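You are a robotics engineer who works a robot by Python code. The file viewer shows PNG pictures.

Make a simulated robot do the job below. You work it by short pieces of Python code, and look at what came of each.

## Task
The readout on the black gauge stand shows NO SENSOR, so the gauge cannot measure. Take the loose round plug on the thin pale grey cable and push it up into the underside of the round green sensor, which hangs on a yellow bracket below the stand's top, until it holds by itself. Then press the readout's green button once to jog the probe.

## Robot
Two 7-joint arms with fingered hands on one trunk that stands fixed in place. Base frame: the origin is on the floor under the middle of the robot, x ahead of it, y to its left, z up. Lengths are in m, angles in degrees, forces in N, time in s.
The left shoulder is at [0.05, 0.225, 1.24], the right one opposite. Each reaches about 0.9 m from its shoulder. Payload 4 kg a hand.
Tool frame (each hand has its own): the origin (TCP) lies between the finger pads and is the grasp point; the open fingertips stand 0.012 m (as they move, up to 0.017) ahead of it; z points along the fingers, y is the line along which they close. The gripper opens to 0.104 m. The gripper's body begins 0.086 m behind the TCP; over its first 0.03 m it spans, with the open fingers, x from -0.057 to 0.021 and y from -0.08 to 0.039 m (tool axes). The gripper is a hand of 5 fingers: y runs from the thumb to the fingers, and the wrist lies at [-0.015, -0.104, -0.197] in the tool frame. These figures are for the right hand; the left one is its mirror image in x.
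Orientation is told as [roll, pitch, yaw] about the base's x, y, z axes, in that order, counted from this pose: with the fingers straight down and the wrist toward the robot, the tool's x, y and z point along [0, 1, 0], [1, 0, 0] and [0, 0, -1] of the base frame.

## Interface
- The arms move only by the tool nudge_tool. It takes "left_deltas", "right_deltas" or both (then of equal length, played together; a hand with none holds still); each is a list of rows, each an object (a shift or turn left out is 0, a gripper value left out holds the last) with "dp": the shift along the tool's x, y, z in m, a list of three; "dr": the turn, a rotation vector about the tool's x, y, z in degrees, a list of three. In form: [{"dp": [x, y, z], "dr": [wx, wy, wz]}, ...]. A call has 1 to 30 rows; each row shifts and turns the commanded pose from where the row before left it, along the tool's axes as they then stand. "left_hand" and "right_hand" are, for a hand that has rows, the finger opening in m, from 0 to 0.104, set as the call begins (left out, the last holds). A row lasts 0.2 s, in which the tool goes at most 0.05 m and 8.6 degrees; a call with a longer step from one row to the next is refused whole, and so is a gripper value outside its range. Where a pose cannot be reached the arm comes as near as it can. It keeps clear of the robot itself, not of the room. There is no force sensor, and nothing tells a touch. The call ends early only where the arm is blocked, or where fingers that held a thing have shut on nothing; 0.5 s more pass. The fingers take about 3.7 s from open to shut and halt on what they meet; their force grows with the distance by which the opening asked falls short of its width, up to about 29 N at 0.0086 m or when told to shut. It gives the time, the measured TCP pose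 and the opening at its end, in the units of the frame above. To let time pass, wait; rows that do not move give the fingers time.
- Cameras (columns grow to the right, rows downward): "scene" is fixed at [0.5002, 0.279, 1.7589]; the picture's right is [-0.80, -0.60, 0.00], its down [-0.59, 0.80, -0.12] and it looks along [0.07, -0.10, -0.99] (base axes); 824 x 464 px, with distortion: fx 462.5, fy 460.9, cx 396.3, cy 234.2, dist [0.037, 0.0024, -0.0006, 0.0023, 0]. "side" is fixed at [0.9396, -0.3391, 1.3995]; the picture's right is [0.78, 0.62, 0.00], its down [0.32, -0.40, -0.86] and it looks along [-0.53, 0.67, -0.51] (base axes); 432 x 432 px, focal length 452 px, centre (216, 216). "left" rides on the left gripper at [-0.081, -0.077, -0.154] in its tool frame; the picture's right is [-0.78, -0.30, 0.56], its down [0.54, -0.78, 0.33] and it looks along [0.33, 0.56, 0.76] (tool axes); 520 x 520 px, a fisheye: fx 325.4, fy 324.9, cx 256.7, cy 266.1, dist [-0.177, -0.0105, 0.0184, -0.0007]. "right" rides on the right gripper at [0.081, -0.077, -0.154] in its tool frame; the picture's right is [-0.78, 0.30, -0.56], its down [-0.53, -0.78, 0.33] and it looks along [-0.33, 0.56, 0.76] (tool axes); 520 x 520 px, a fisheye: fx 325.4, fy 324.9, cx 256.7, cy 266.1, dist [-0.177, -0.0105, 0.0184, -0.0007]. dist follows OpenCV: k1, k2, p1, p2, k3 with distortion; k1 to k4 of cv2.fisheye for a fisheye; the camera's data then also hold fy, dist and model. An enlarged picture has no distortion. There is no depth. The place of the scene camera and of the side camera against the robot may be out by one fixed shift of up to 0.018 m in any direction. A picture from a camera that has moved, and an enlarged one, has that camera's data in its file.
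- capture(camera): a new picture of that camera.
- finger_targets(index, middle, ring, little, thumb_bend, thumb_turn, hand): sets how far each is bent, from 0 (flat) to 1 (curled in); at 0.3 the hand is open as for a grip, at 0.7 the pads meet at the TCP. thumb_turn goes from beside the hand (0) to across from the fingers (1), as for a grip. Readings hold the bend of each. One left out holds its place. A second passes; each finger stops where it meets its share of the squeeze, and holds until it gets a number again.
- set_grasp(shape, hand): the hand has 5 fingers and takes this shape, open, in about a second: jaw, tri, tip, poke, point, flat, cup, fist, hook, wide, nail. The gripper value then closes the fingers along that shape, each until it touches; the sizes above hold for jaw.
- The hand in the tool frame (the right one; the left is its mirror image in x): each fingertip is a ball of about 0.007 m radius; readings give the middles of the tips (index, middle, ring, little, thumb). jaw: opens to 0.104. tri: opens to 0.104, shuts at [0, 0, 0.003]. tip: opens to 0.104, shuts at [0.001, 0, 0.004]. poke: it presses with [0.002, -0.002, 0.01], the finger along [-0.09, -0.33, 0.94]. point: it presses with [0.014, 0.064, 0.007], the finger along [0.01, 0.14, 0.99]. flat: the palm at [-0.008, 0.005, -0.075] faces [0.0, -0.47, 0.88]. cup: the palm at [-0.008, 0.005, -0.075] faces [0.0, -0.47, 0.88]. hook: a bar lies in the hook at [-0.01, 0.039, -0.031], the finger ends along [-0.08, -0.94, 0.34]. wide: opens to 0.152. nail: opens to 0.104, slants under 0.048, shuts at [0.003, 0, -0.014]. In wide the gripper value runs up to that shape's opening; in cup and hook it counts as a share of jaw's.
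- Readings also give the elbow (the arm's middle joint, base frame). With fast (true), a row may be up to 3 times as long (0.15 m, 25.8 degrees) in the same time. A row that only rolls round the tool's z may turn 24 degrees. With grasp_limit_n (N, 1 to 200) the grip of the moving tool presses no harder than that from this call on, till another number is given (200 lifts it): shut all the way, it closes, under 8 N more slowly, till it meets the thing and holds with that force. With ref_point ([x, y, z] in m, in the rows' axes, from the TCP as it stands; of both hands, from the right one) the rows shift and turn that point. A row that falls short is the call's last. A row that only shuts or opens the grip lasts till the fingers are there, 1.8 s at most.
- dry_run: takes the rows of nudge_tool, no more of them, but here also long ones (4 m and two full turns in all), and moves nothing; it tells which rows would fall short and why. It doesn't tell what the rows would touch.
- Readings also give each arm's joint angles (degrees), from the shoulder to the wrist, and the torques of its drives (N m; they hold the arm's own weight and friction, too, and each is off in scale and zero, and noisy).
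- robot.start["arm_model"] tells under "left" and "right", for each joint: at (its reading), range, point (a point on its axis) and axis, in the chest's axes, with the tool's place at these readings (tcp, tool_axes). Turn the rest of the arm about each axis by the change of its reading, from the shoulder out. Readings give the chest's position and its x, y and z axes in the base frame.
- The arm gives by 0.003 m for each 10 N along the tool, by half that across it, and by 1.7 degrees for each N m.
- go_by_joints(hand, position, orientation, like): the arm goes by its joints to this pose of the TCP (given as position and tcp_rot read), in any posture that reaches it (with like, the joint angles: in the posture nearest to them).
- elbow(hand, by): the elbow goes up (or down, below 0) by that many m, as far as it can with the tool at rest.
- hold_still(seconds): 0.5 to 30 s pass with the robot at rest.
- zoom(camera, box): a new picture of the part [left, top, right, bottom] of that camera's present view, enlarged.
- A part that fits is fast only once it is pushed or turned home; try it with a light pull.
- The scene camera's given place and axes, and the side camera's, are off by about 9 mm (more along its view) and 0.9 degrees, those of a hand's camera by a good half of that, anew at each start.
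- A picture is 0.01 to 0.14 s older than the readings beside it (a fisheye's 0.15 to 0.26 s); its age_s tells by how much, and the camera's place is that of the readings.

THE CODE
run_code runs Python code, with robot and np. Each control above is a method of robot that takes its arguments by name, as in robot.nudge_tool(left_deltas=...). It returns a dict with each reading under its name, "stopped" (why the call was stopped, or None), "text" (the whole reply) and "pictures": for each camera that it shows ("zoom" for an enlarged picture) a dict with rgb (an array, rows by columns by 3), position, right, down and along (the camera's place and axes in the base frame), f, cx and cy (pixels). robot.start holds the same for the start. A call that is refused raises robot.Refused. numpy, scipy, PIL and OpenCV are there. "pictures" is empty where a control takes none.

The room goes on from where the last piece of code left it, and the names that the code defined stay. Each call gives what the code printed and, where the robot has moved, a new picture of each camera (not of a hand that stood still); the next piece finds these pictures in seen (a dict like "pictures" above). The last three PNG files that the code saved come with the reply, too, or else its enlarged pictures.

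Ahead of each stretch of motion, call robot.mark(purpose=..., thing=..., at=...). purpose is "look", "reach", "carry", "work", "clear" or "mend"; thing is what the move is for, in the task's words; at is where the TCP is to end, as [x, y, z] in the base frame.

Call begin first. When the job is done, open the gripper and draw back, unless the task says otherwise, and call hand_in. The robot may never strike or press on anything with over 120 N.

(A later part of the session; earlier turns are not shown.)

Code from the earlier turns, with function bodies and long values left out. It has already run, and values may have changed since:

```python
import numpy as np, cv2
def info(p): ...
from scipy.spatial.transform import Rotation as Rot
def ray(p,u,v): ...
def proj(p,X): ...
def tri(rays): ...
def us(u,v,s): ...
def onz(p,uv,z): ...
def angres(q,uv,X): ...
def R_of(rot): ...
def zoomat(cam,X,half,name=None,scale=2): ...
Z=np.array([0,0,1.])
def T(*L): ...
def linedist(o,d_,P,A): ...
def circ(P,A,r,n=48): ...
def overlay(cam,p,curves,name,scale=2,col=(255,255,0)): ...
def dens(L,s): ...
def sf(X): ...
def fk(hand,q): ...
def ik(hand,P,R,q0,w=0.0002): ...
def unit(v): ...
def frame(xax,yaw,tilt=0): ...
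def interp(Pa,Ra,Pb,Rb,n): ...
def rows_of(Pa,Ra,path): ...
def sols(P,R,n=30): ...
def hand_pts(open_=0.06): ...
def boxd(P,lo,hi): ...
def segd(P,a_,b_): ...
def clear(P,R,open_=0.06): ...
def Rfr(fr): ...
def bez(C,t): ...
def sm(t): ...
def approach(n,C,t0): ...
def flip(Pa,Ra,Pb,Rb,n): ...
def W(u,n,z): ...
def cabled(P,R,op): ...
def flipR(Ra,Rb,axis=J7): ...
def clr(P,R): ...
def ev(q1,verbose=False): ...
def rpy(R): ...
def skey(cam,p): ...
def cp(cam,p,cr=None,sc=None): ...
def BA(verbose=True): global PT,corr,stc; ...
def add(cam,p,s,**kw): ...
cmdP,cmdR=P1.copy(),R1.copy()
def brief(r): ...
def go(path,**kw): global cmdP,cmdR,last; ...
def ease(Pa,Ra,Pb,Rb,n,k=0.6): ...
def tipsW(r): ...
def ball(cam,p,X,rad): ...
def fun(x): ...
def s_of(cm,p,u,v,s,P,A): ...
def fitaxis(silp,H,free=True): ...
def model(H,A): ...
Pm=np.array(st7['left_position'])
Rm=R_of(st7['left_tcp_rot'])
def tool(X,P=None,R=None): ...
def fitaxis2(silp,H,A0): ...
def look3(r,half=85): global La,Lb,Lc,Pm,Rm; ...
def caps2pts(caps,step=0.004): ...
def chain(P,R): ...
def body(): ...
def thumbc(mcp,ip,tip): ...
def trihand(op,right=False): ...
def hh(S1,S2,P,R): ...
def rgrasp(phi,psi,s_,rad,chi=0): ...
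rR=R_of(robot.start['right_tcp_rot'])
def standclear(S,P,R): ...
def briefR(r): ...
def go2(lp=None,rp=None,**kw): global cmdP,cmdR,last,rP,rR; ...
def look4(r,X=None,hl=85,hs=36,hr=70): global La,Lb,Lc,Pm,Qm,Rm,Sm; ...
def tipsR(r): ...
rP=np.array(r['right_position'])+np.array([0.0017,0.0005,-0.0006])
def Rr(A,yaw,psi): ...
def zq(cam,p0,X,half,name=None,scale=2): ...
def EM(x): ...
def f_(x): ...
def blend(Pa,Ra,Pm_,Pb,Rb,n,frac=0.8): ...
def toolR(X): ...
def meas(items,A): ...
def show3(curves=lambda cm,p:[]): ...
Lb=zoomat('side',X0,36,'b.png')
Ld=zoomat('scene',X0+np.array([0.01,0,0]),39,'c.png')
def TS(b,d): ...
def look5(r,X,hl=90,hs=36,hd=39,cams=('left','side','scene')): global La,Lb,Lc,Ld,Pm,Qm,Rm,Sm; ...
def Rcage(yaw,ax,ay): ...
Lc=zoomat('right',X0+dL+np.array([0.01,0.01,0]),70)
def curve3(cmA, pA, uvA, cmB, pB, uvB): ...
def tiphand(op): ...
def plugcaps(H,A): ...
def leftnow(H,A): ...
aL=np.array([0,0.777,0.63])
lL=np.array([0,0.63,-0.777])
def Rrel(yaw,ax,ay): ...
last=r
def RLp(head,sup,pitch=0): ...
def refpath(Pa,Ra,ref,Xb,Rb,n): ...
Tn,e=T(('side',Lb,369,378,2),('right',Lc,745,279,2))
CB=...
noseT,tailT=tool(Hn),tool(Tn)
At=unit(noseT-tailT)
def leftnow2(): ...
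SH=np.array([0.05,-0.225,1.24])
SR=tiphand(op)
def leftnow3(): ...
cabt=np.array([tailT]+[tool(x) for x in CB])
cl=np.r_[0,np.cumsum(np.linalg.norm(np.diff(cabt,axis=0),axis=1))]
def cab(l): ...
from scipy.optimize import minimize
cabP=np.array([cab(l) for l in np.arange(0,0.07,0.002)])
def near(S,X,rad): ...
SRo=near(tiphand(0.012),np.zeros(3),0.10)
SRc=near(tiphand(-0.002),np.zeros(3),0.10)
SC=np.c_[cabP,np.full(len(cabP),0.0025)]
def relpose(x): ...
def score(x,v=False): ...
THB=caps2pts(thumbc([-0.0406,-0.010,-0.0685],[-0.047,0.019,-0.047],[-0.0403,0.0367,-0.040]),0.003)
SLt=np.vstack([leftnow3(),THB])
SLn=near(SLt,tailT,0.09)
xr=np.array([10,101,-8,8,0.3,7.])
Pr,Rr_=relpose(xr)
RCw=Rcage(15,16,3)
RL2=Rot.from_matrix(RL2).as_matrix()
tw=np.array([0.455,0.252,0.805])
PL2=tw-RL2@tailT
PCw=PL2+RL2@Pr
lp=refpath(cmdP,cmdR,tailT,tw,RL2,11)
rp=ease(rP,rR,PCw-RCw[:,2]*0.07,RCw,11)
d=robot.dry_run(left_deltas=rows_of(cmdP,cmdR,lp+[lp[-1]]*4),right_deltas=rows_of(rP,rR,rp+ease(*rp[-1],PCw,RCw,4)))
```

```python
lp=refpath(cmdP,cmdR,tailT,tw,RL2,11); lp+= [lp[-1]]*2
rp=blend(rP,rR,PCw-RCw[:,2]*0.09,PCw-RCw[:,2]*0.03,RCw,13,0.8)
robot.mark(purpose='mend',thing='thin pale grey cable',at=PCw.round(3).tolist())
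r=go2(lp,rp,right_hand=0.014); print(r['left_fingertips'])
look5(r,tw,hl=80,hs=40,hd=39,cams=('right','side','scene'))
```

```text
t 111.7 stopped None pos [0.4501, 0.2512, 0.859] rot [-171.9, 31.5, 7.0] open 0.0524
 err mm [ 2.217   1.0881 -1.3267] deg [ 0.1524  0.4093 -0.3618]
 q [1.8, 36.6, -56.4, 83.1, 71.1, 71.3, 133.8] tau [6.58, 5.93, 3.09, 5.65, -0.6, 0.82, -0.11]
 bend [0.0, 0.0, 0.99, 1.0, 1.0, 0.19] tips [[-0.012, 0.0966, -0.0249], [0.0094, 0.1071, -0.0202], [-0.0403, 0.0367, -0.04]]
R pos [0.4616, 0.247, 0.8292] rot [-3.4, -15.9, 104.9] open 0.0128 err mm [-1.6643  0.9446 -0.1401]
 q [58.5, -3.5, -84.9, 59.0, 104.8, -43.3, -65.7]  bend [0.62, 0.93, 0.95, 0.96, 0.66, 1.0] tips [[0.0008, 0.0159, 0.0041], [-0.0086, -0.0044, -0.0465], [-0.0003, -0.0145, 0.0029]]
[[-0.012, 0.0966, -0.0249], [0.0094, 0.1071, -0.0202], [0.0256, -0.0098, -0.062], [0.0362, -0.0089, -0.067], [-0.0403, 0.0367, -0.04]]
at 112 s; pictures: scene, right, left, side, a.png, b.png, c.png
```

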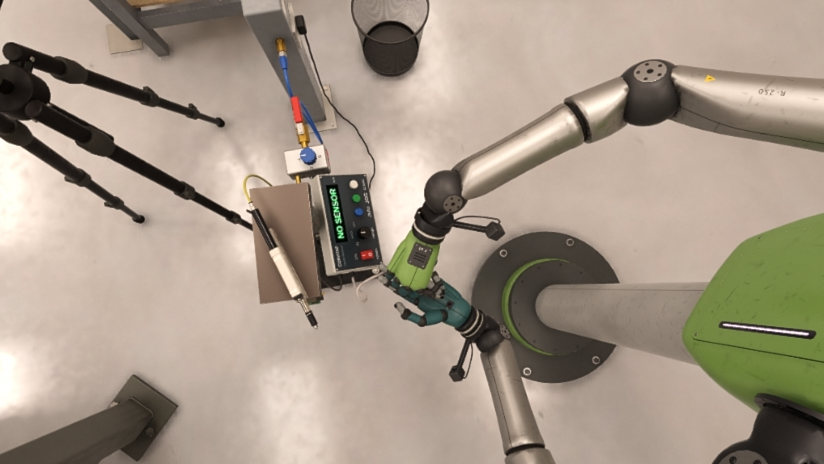

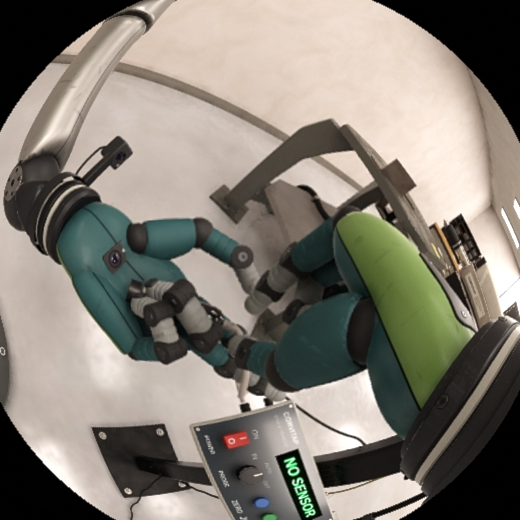

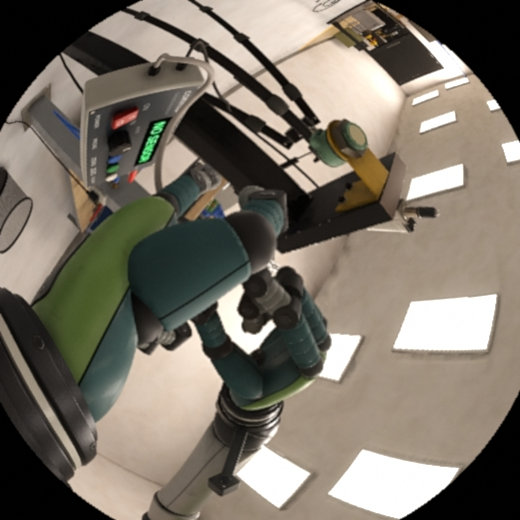

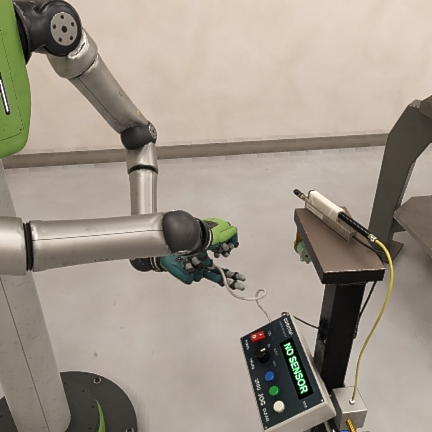

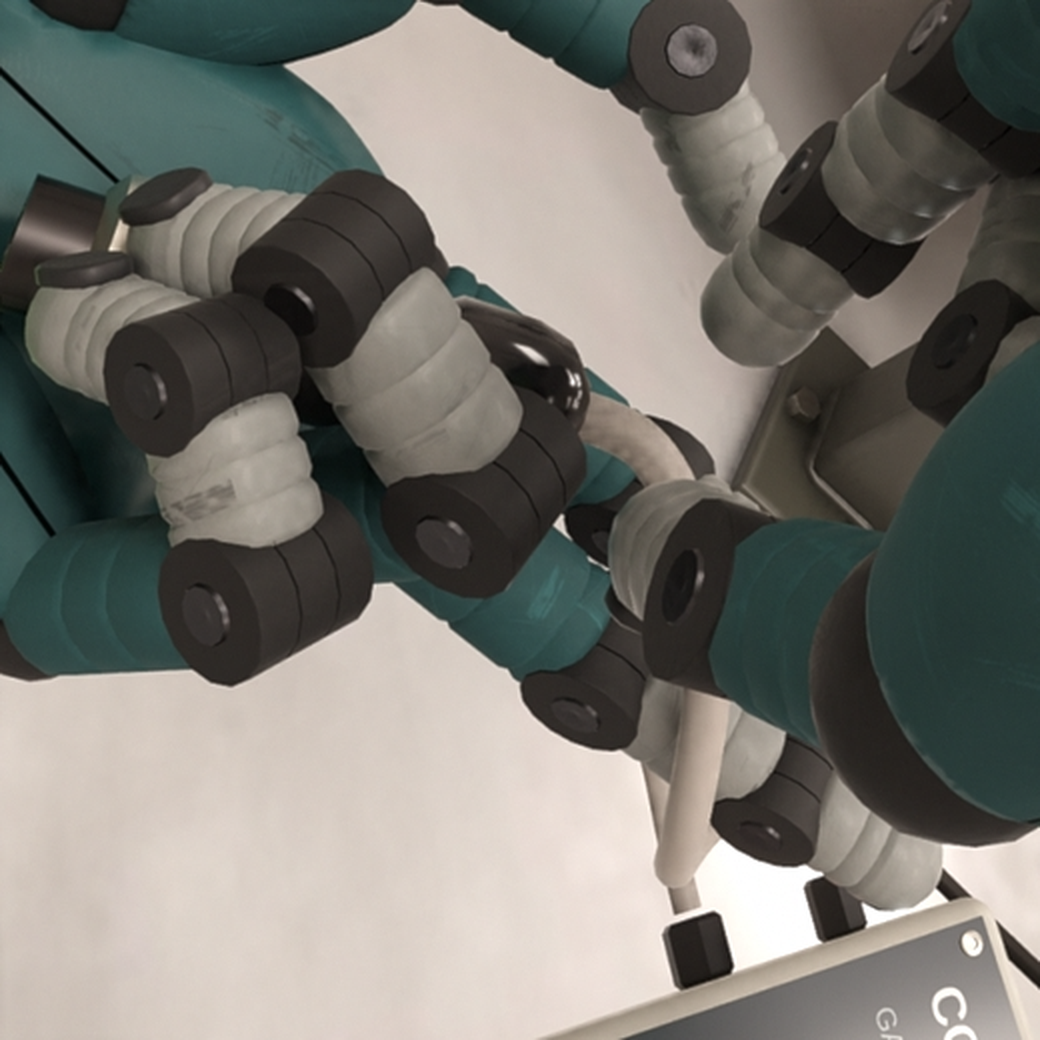

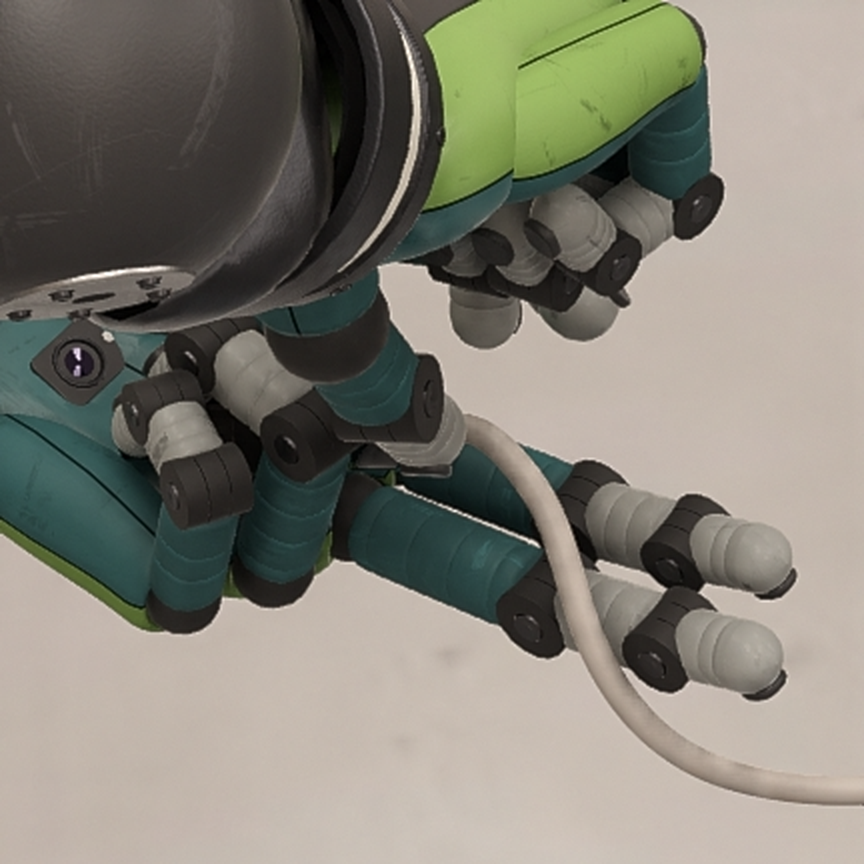

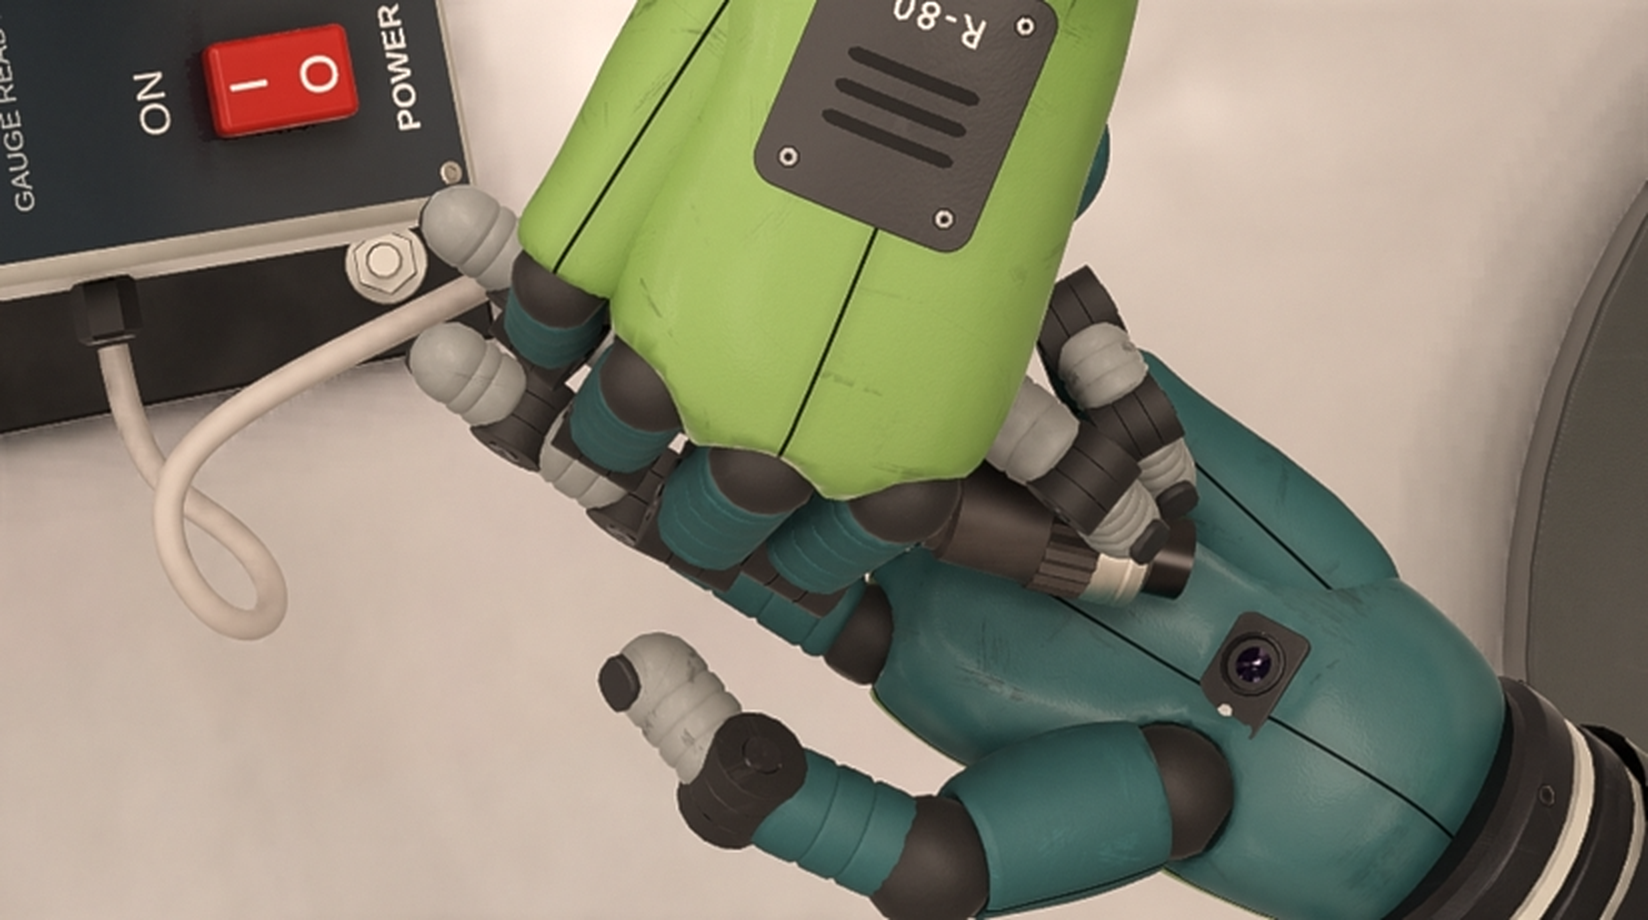

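```python
st22=last
def WL(x): return Pm+np.array(x)@Rm.T
def cur(cm,p): return [WL(cabt[:6])]+model(WL(noseT),Rm@At)[:-3]+[ball(cm,p,x,0.007) for x in list(tipsR(last)[[0,2]])+list(tipsW(last)[[0,1,4]])]+[ball(cm,p,WL(tailT+At*0.0087),0.0087)]
overlay('right',Lc,cur('right',Lc),'a.png'); overlay('side',Lb,cur('side',Lb),'b.png'); overlay('scene',Ld,cur('scene',Ld),'c.png')
CB2=curve3('right',Lc,[(600,419),(620,428),(640,441),(657,457),(668,474)],'side',Lb,[(440,424),(468,430),(490,440),(512,459),(530,484),(548,515),(562,550)])
for x in CB2: print(toolR(x)*1000)
print(toolR(WL(tailT))*1000,toolR(WL(cab(0.008)))*1000)
```

```text
(600, 419) [490. 440.] [0.4591 0.2646 0.7982] [ -5.5  40.8 -47.6] 0.42
(620, 428) [490. 440.] [0.4609 0.2627 0.8008] [ -3.9  40.8 -44.3] 0.9
(640, 441) [490. 440.] [0.4629 0.2604 0.8035] [ -1.8  40.8 -40.8] 1.21
(657, 457) [490. 440.] [0.4648 0.258  0.8059] [  0.3  40.9 -37.5] 1.27
(668, 474) [490. 440.] [0.4664 0.2558 0.8077] [  2.4  41.1 -35. ] 1.03
[-0.085   8.4636 34.746 ]
[-1.51    6.9481 31.703 ]
[-3.0346  5.0696 28.4354]
[-4.4581  3.0374 25.3852]
[-5.5674  1.1282 23.0113]
[ 4.5841 -0.0722 26.3422] [-3.1641 -0.678  28.2392]
at 112 s; pictures: a.png, b.png, c.png
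```

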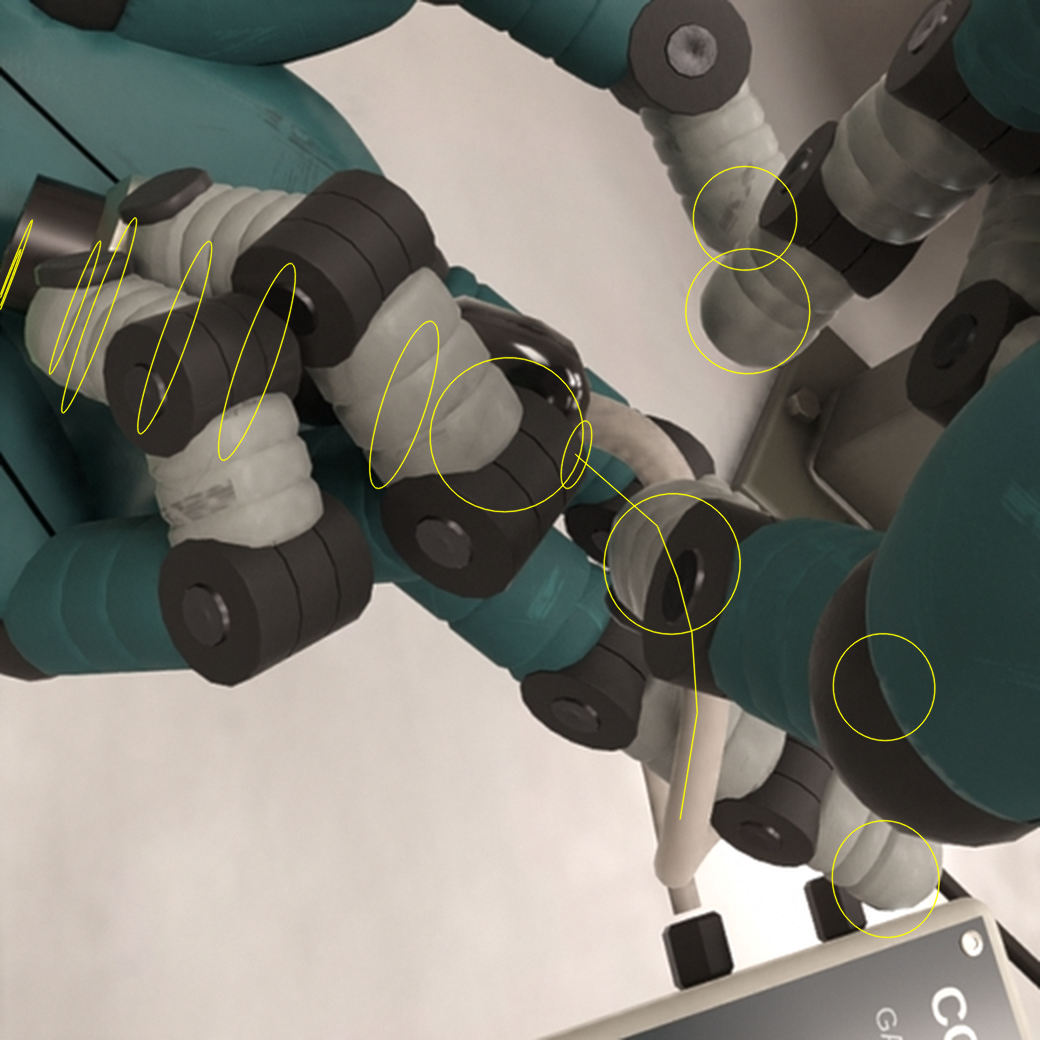

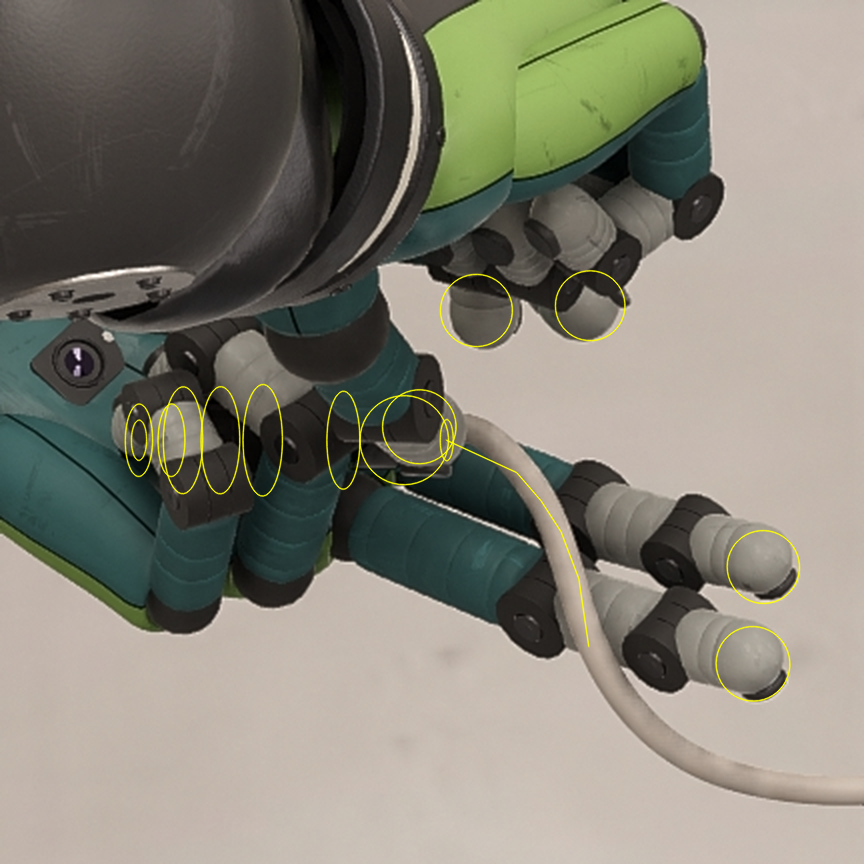

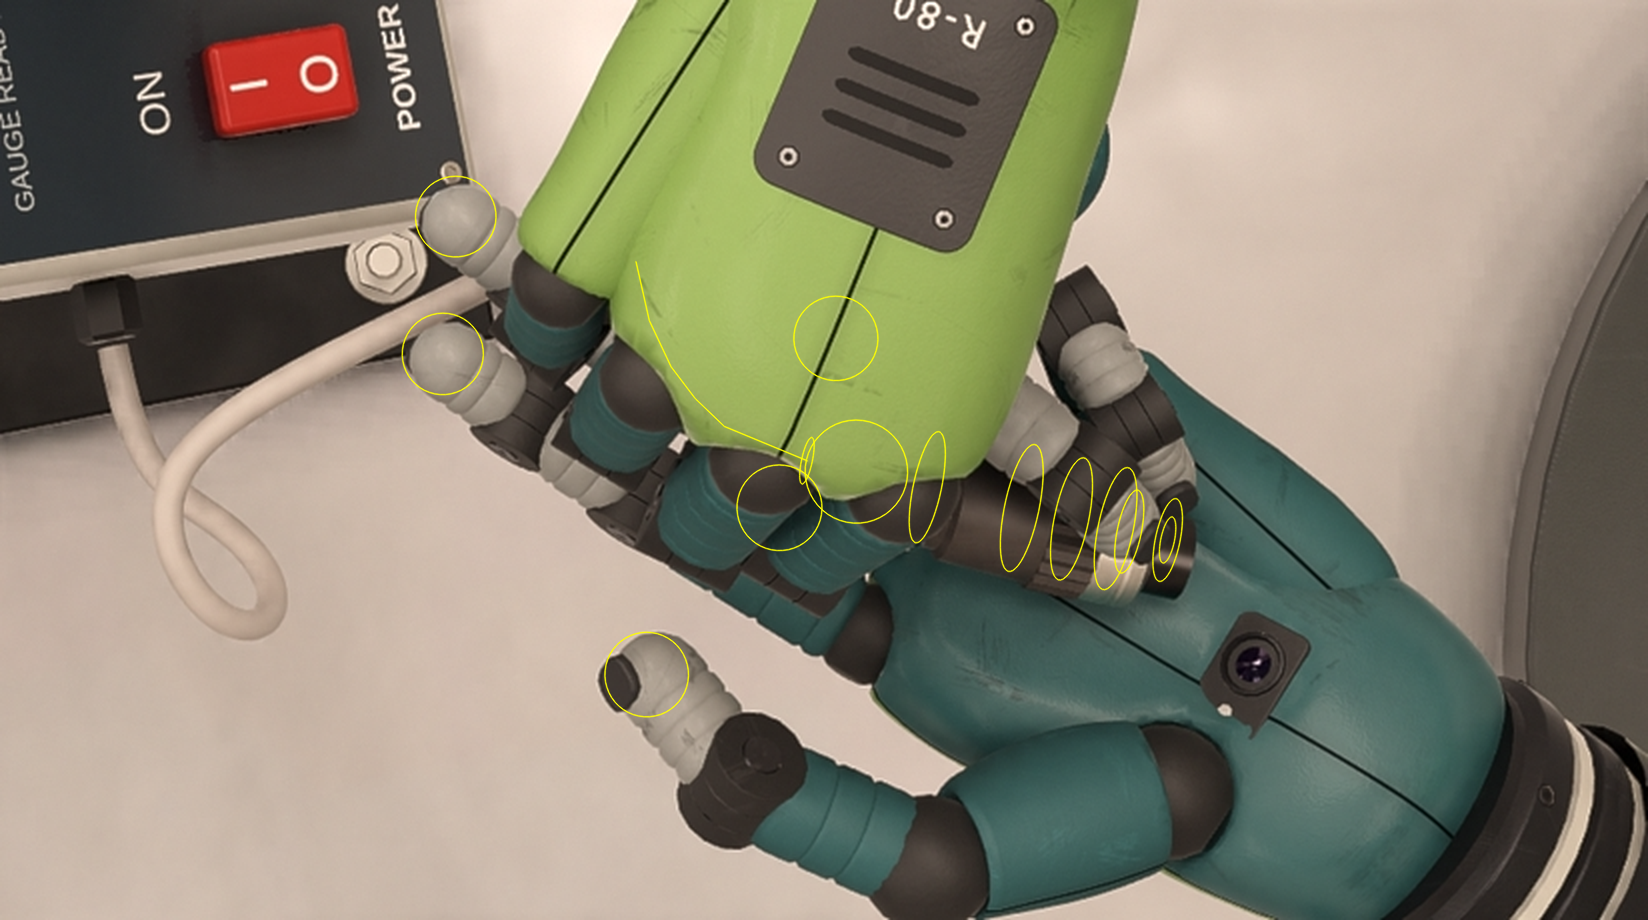

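```python
Hn,e=T(('scene',Ld,1186,561,2),('right',Lc,16,243,2)); print('nose',Hn,tool(Hn)*1000,e)
sil=[('scene',Ld,980,572,2,'b'),('scene',Ld,945,561,2,'b'),('scene',Ld,1100,602,2,'c'),('scene',Ld,1000,472,2,'b'),('scene',Ld,1160,595,2,'n'),('right',Lc,500,310,2,'o'),('right',Lc,70,184,2,'n')]
H22,A22=fitaxis2(sil,Hn,Rm@At); Tn=H22-A22*0.065
print('tail',Tn,tool(Tn)*1000,toolR(Tn)*1000,Sm.T@A22,(proj(cp('right',Lc),Tn)+.5)*2,(proj(cp('side',Lb),Tn)+.5)*2)
for k,(b,c,d) in {'mtip':((748,652),(888,858),(460,222)),'ttip':((583,304),(740,205),(657,672))}.items():
    X,e=T(('side',Lb,*b,2),('right',Lc,*c,2),('scene',Ld,*d,2)); print(k,tool(X)*1000,e)
for k,(b,c) in {'Ridx':((485,313),(758,310)),'Rthm':((425,428),(677,548))}.items():
    X,e=T(('side',Lb,*b,2),('right',Lc,*c,2)); print(k,toolR(X)*1000,e)
```

```text
nose [0.3953 0.2287 0.796 ] [ 27.2451 -15.783  -80.5523] [0.001 0.001]
[ 0.04 -0.56 -0.17 -2.03 -0.01  0.02 -0.18  0.1   0.19]
tail [0.4538 0.2549 0.8068] [  2.8198  30.8085 -42.3709] [ 6.9168  3.0901 23.806 ] [ 0.978  -0.1997  0.0598] [579.4082 416.9805] [439.5196 417.3238]
mtip [  8.4303 104.9069 -19.601 ] [0.0002 0.0005 0.0004]
ttip [-39.5554  34.986  -39.9367] [0.0006 0.0009 0.0005]
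Ridx [-0.7471 16.7854  5.0054] [0.0004 0.0004]
Rthm [ -0.848  -12.7912   4.544 ] [0.0006 0.0006]
at 112 s; pictures: none, as the robot has not moved
```

```python
PC2=rP+rR@np.array([-0.0005,0.0017,0.029])
r=go2(None,ease(rP,rR,PC2,rR,4))
if not r['stopped']:
    r=go2(None,[(rP,rR)]*2,right_hand=0.0,grasp_limit_n=12)
print(r['left_fingertips'])
look5(r,tw,hl=70,hs=40,hd=39,cams=('right','side','scene'))
```

```text
t 113.0 stopped None pos [0.45, 0.2514, 0.8589] rot [-172.3, 31.2, 7.0] open 0.0524
 err mm [ 2.117   1.2881 -1.4267] deg [-0.1497  0.0692 -0.1543]
 q [1.8, 36.4, -56.4, 82.8, 71.0, 71.7, 134.1] tau [7.12, 6.5, 2.97, 5.87, -0.62, 0.81, -0.08]
 bend [0.0, 0.0, 0.99, 1.0, 0.97, 0.19] tips [[-0.012, 0.0966, -0.0249], [0.0094, 0.1071, -0.0202], [-0.0403, 0.0367, -0.04]]
R pos [0.4621, 0.2557, 0.8016] rot [-3.4, -15.9, 105.0] open 0.0128 err mm [-0.6255 -0.1595 -0.3954]
 q [55.6, -6.8, -83.6, 52.2, 105.3, -43.9, -71.1]  bend [0.62, 0.93, 0.95, 0.96, 0.66, 1.0] tips [[0.0008, 0.0159, 0.0041], [-0.0086, -0.0044, -0.0465], [-0.0003, -0.0145, 0.0029]]
t 114.3 stopped None pos [0.4498, 0.2517, 0.8592] rot [-172.2, 31.2, 7.2] open 0.0527
 err mm [ 1.917   1.5881 -1.1267] deg [-0.0649  0.0797 -0.0061]
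 q [1.8, 36.5, -56.3, 82.9, 71.0, 71.6, 134.1] tau [7.13, 6.49, 3.58, 6.22, -0.69, 1.08, -0.08]
 bend [0.0, 0.0, 0.99, 1.0, 1.0, 0.19] tips [[-0.012, 0.0966, -0.0249], [0.0085, 0.1073, -0.0206], [-0.04, 0.0369, -0.0419]]
R pos [0.462, 0.2557, 0.8016] rot [-3.4, -15.8, 105.0] open 0.0001 err mm [-0.7255 -0.1595 -0.3954]
 q [55.6, -6.7, -83.6, 52.3, 105.3, -43.8, -71.0]  bend [0.67, 0.93, 0.96, 0.97, 0.7, 1.0] tips [[0.002, 0.0065, 0.0047], [-0.0085, -0.0034, -0.0477], [0.0001, -0.0046, 0.003]]
[[-0.012, 0.0966, -0.0249], [0.0085, 0.1073, -0.0206], [0.0256, -0.0098, -0.062], [0.0375, -0.0104, -0.0666], [-0.04, 0.0369, -0.0419]]
at 114 s; pictures: scene, right, side, a.png, b.png, c.png
```

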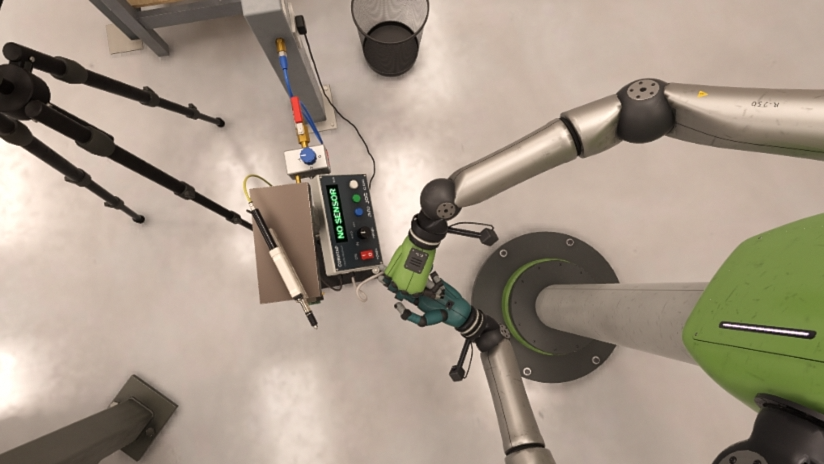

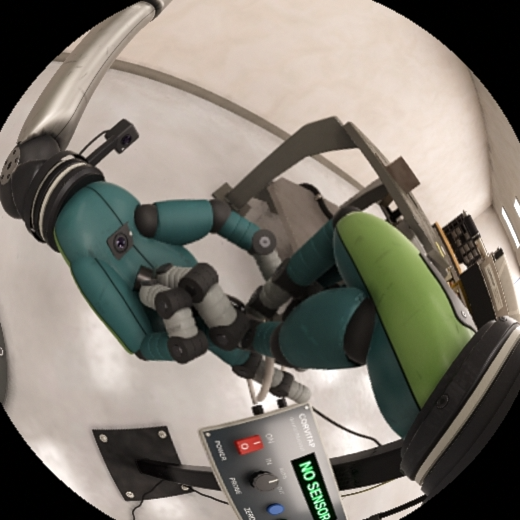

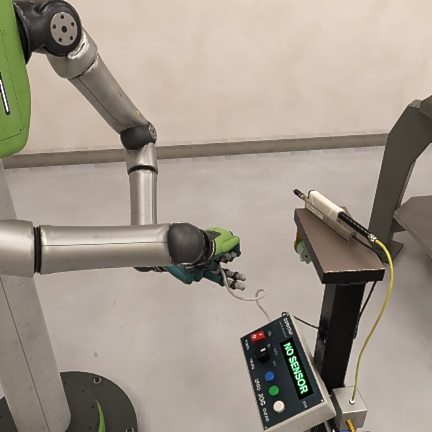

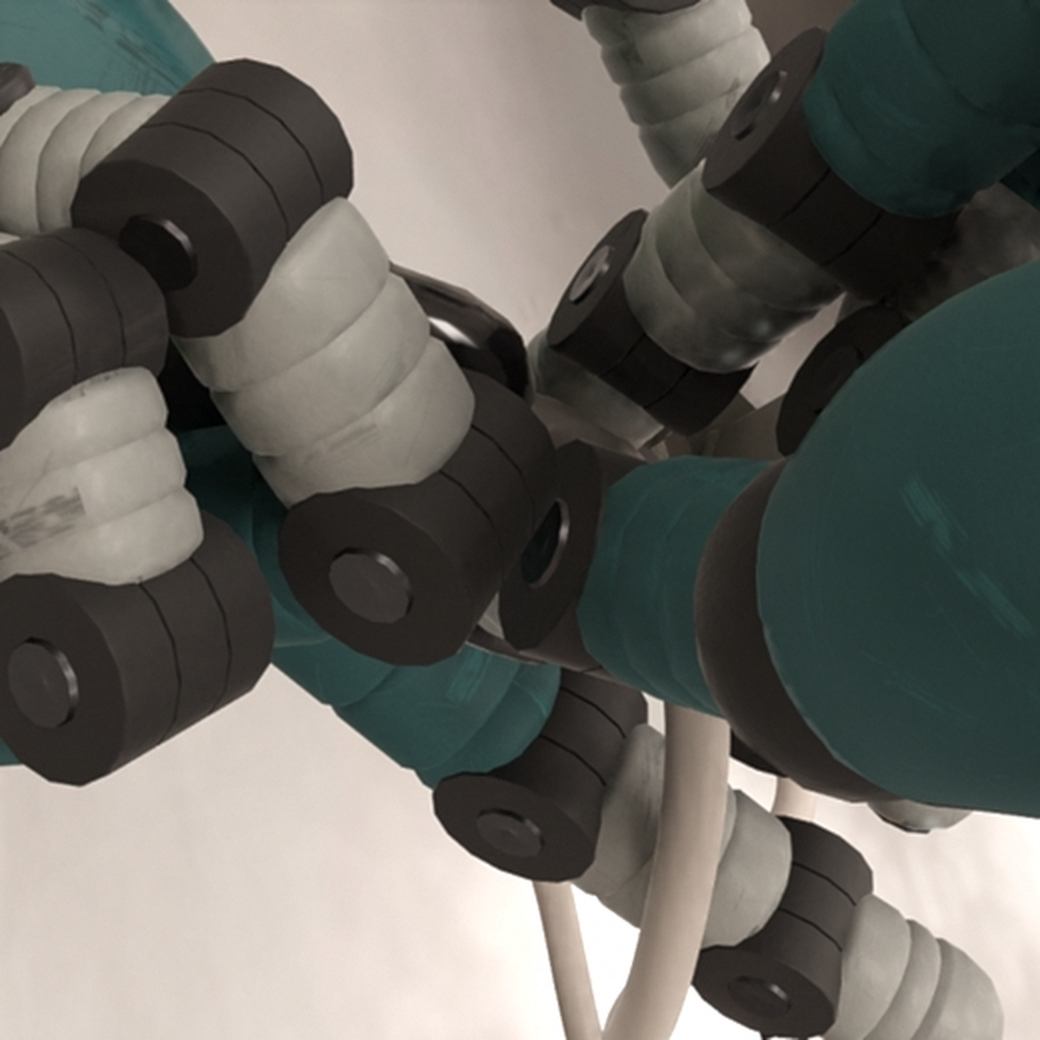

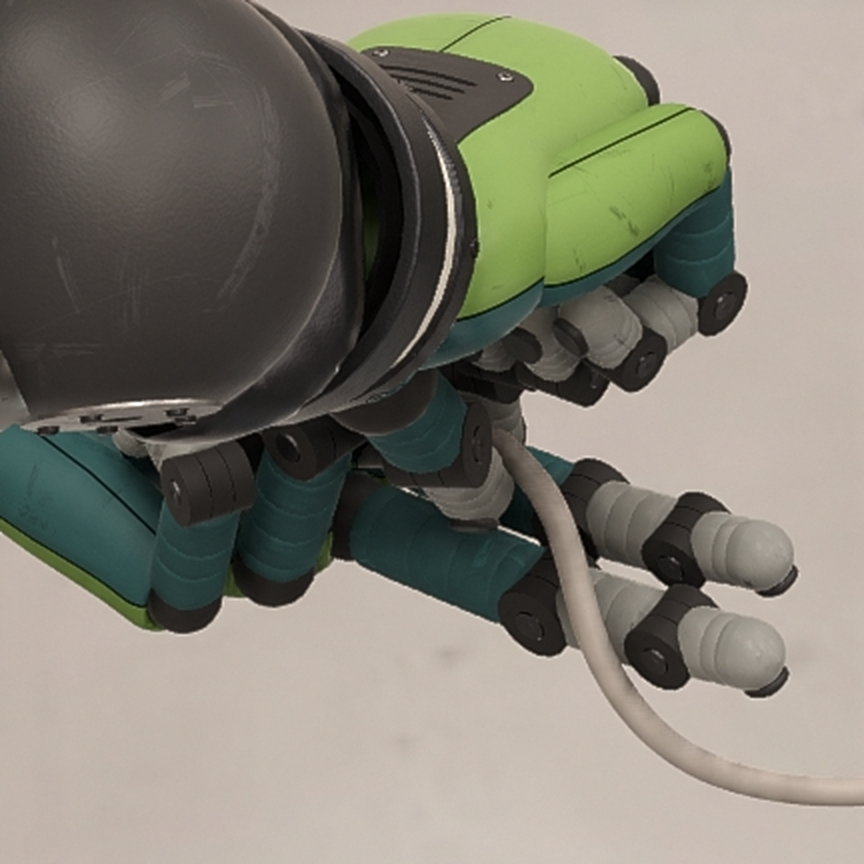

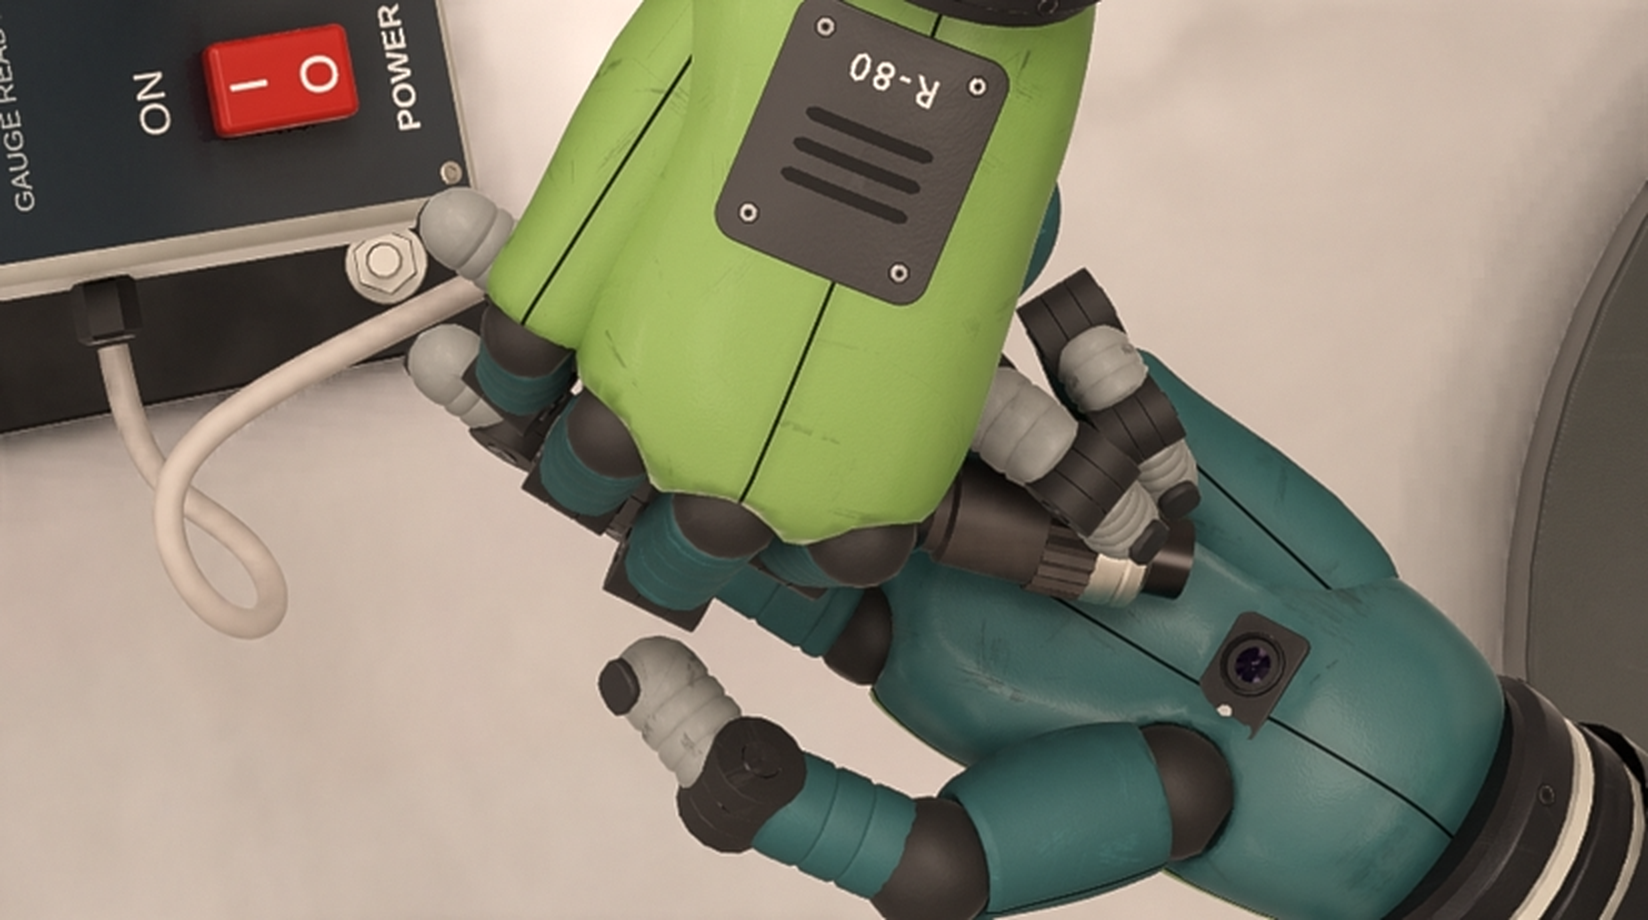

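```python
r=robot.finger_targets(index=0.0,middle=0.0,ring=0.94,little=0.94,thumb_bend=0.7,thumb_turn=0.2,hand='left'); brief(r); briefR(r); print(r['left_fingertips'])
aW=cmdR@aL
lp=ease(cmdP,cmdR,cmdP-aW*0.03-Z*0.006,cmdR,6); rp=ease(rP,rR,rP+np.array([0.012,0.002,0.02]),rR,6)
r=go2(lp,rp); print(r['left_fingertips'])
look5(r,rP+np.array([-0.02,0,-0.015]),hl=90,hs=45,hd=39,cams=('right','side','left'))
```

```text
t 115.6 stopped None pos [0.4504, 0.2517, 0.8591] rot [-171.9, 31.1, 7.7] open 0.1
 err mm [ 2.517   1.5881 -1.2267] deg [0.2024 0.0136 0.3389]
 q [1.8, 36.4, -56.2, 82.8, 71.1, 71.6, 133.5] tau [7.69, 4.95, 2.43, 5.51, -0.86, 0.64, 0.01]
 bend [0.0, 0.0, 0.97, 0.94, 0.74, 0.17] tips [[-0.012, 0.0966, -0.0249], [0.0084, 0.1058, -0.0207], [-0.0815, 0.0056, -0.037]]
R pos [0.4619, 0.2554, 0.8011] rot [-3.3, -15.8, 104.9] open 0.0001 err mm [-0.8255 -0.4595 -0.8954]
 q [55.5, -6.7, -83.6, 52.3, 105.3, -43.8, -71.0]  bend [0.68, 1.0, 1.0, 1.0, 0.7, 1.0] tips [[0.0032, 0.0048, 0.0053], [-0.0083, -0.0014, -0.0596], [0.0005, -0.0044, 0.0039]]
[[-0.012, 0.0966, -0.0249], [0.0084, 0.1058, -0.0207], [0.024, -0.0161, -0.0573], [0.037, -0.015, -0.0569], [-0.0815, 0.0056, -0.037]]
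t 117.3 stopped None pos [0.4193, 0.2481, 0.8513] rot [-171.9, 30.6, 7.7] open 0.1018
 err mm [ 1.1378 -0.8433  0.9575] deg [ 0.2679 -0.4821  0.3398]
 q [-1.1, 36.4, -56.8, 83.0, 69.1, 74.9, 133.9] tau [3.88, 4.78, 0.86, 5.04, -0.63, 0.19, 0.0]
 bend [0.0, 0.0, 0.93, 0.94, 0.7, 0.26] tips [[-0.012, 0.0966, -0.0249], [0.0075, 0.1047, -0.019], [-0.0829, 0.0046, -0.0378]]
R pos [0.4753, 0.2566, 0.8224] rot [-3.3, -15.8, 104.9] open 0.0001 err mm [ 0.5745 -1.2595  0.4046]
 q [57.5, -7.1, -82.4, 51.8, 105.4, -45.7, -70.0]  bend [0.68, 1.0, 1.0, 1.0, 0.7, 1.0] tips [[0.0005, 0.0055, 0.0041], [-0.0083, -0.0014, -0.0596], [-0.0015, -0.0051, 0.0037]]
[[-0.012, 0.0966, -0.0249], [0.0075, 0.1047, -0.019], [0.0227, -0.0159, -0.0511], [0.0386, -0.0144, -0.0569], [-0.0829, 0.0046, -0.0378]]
at 117 s; pictures: scene, right, left, side, a.png, b.png, c.png
```

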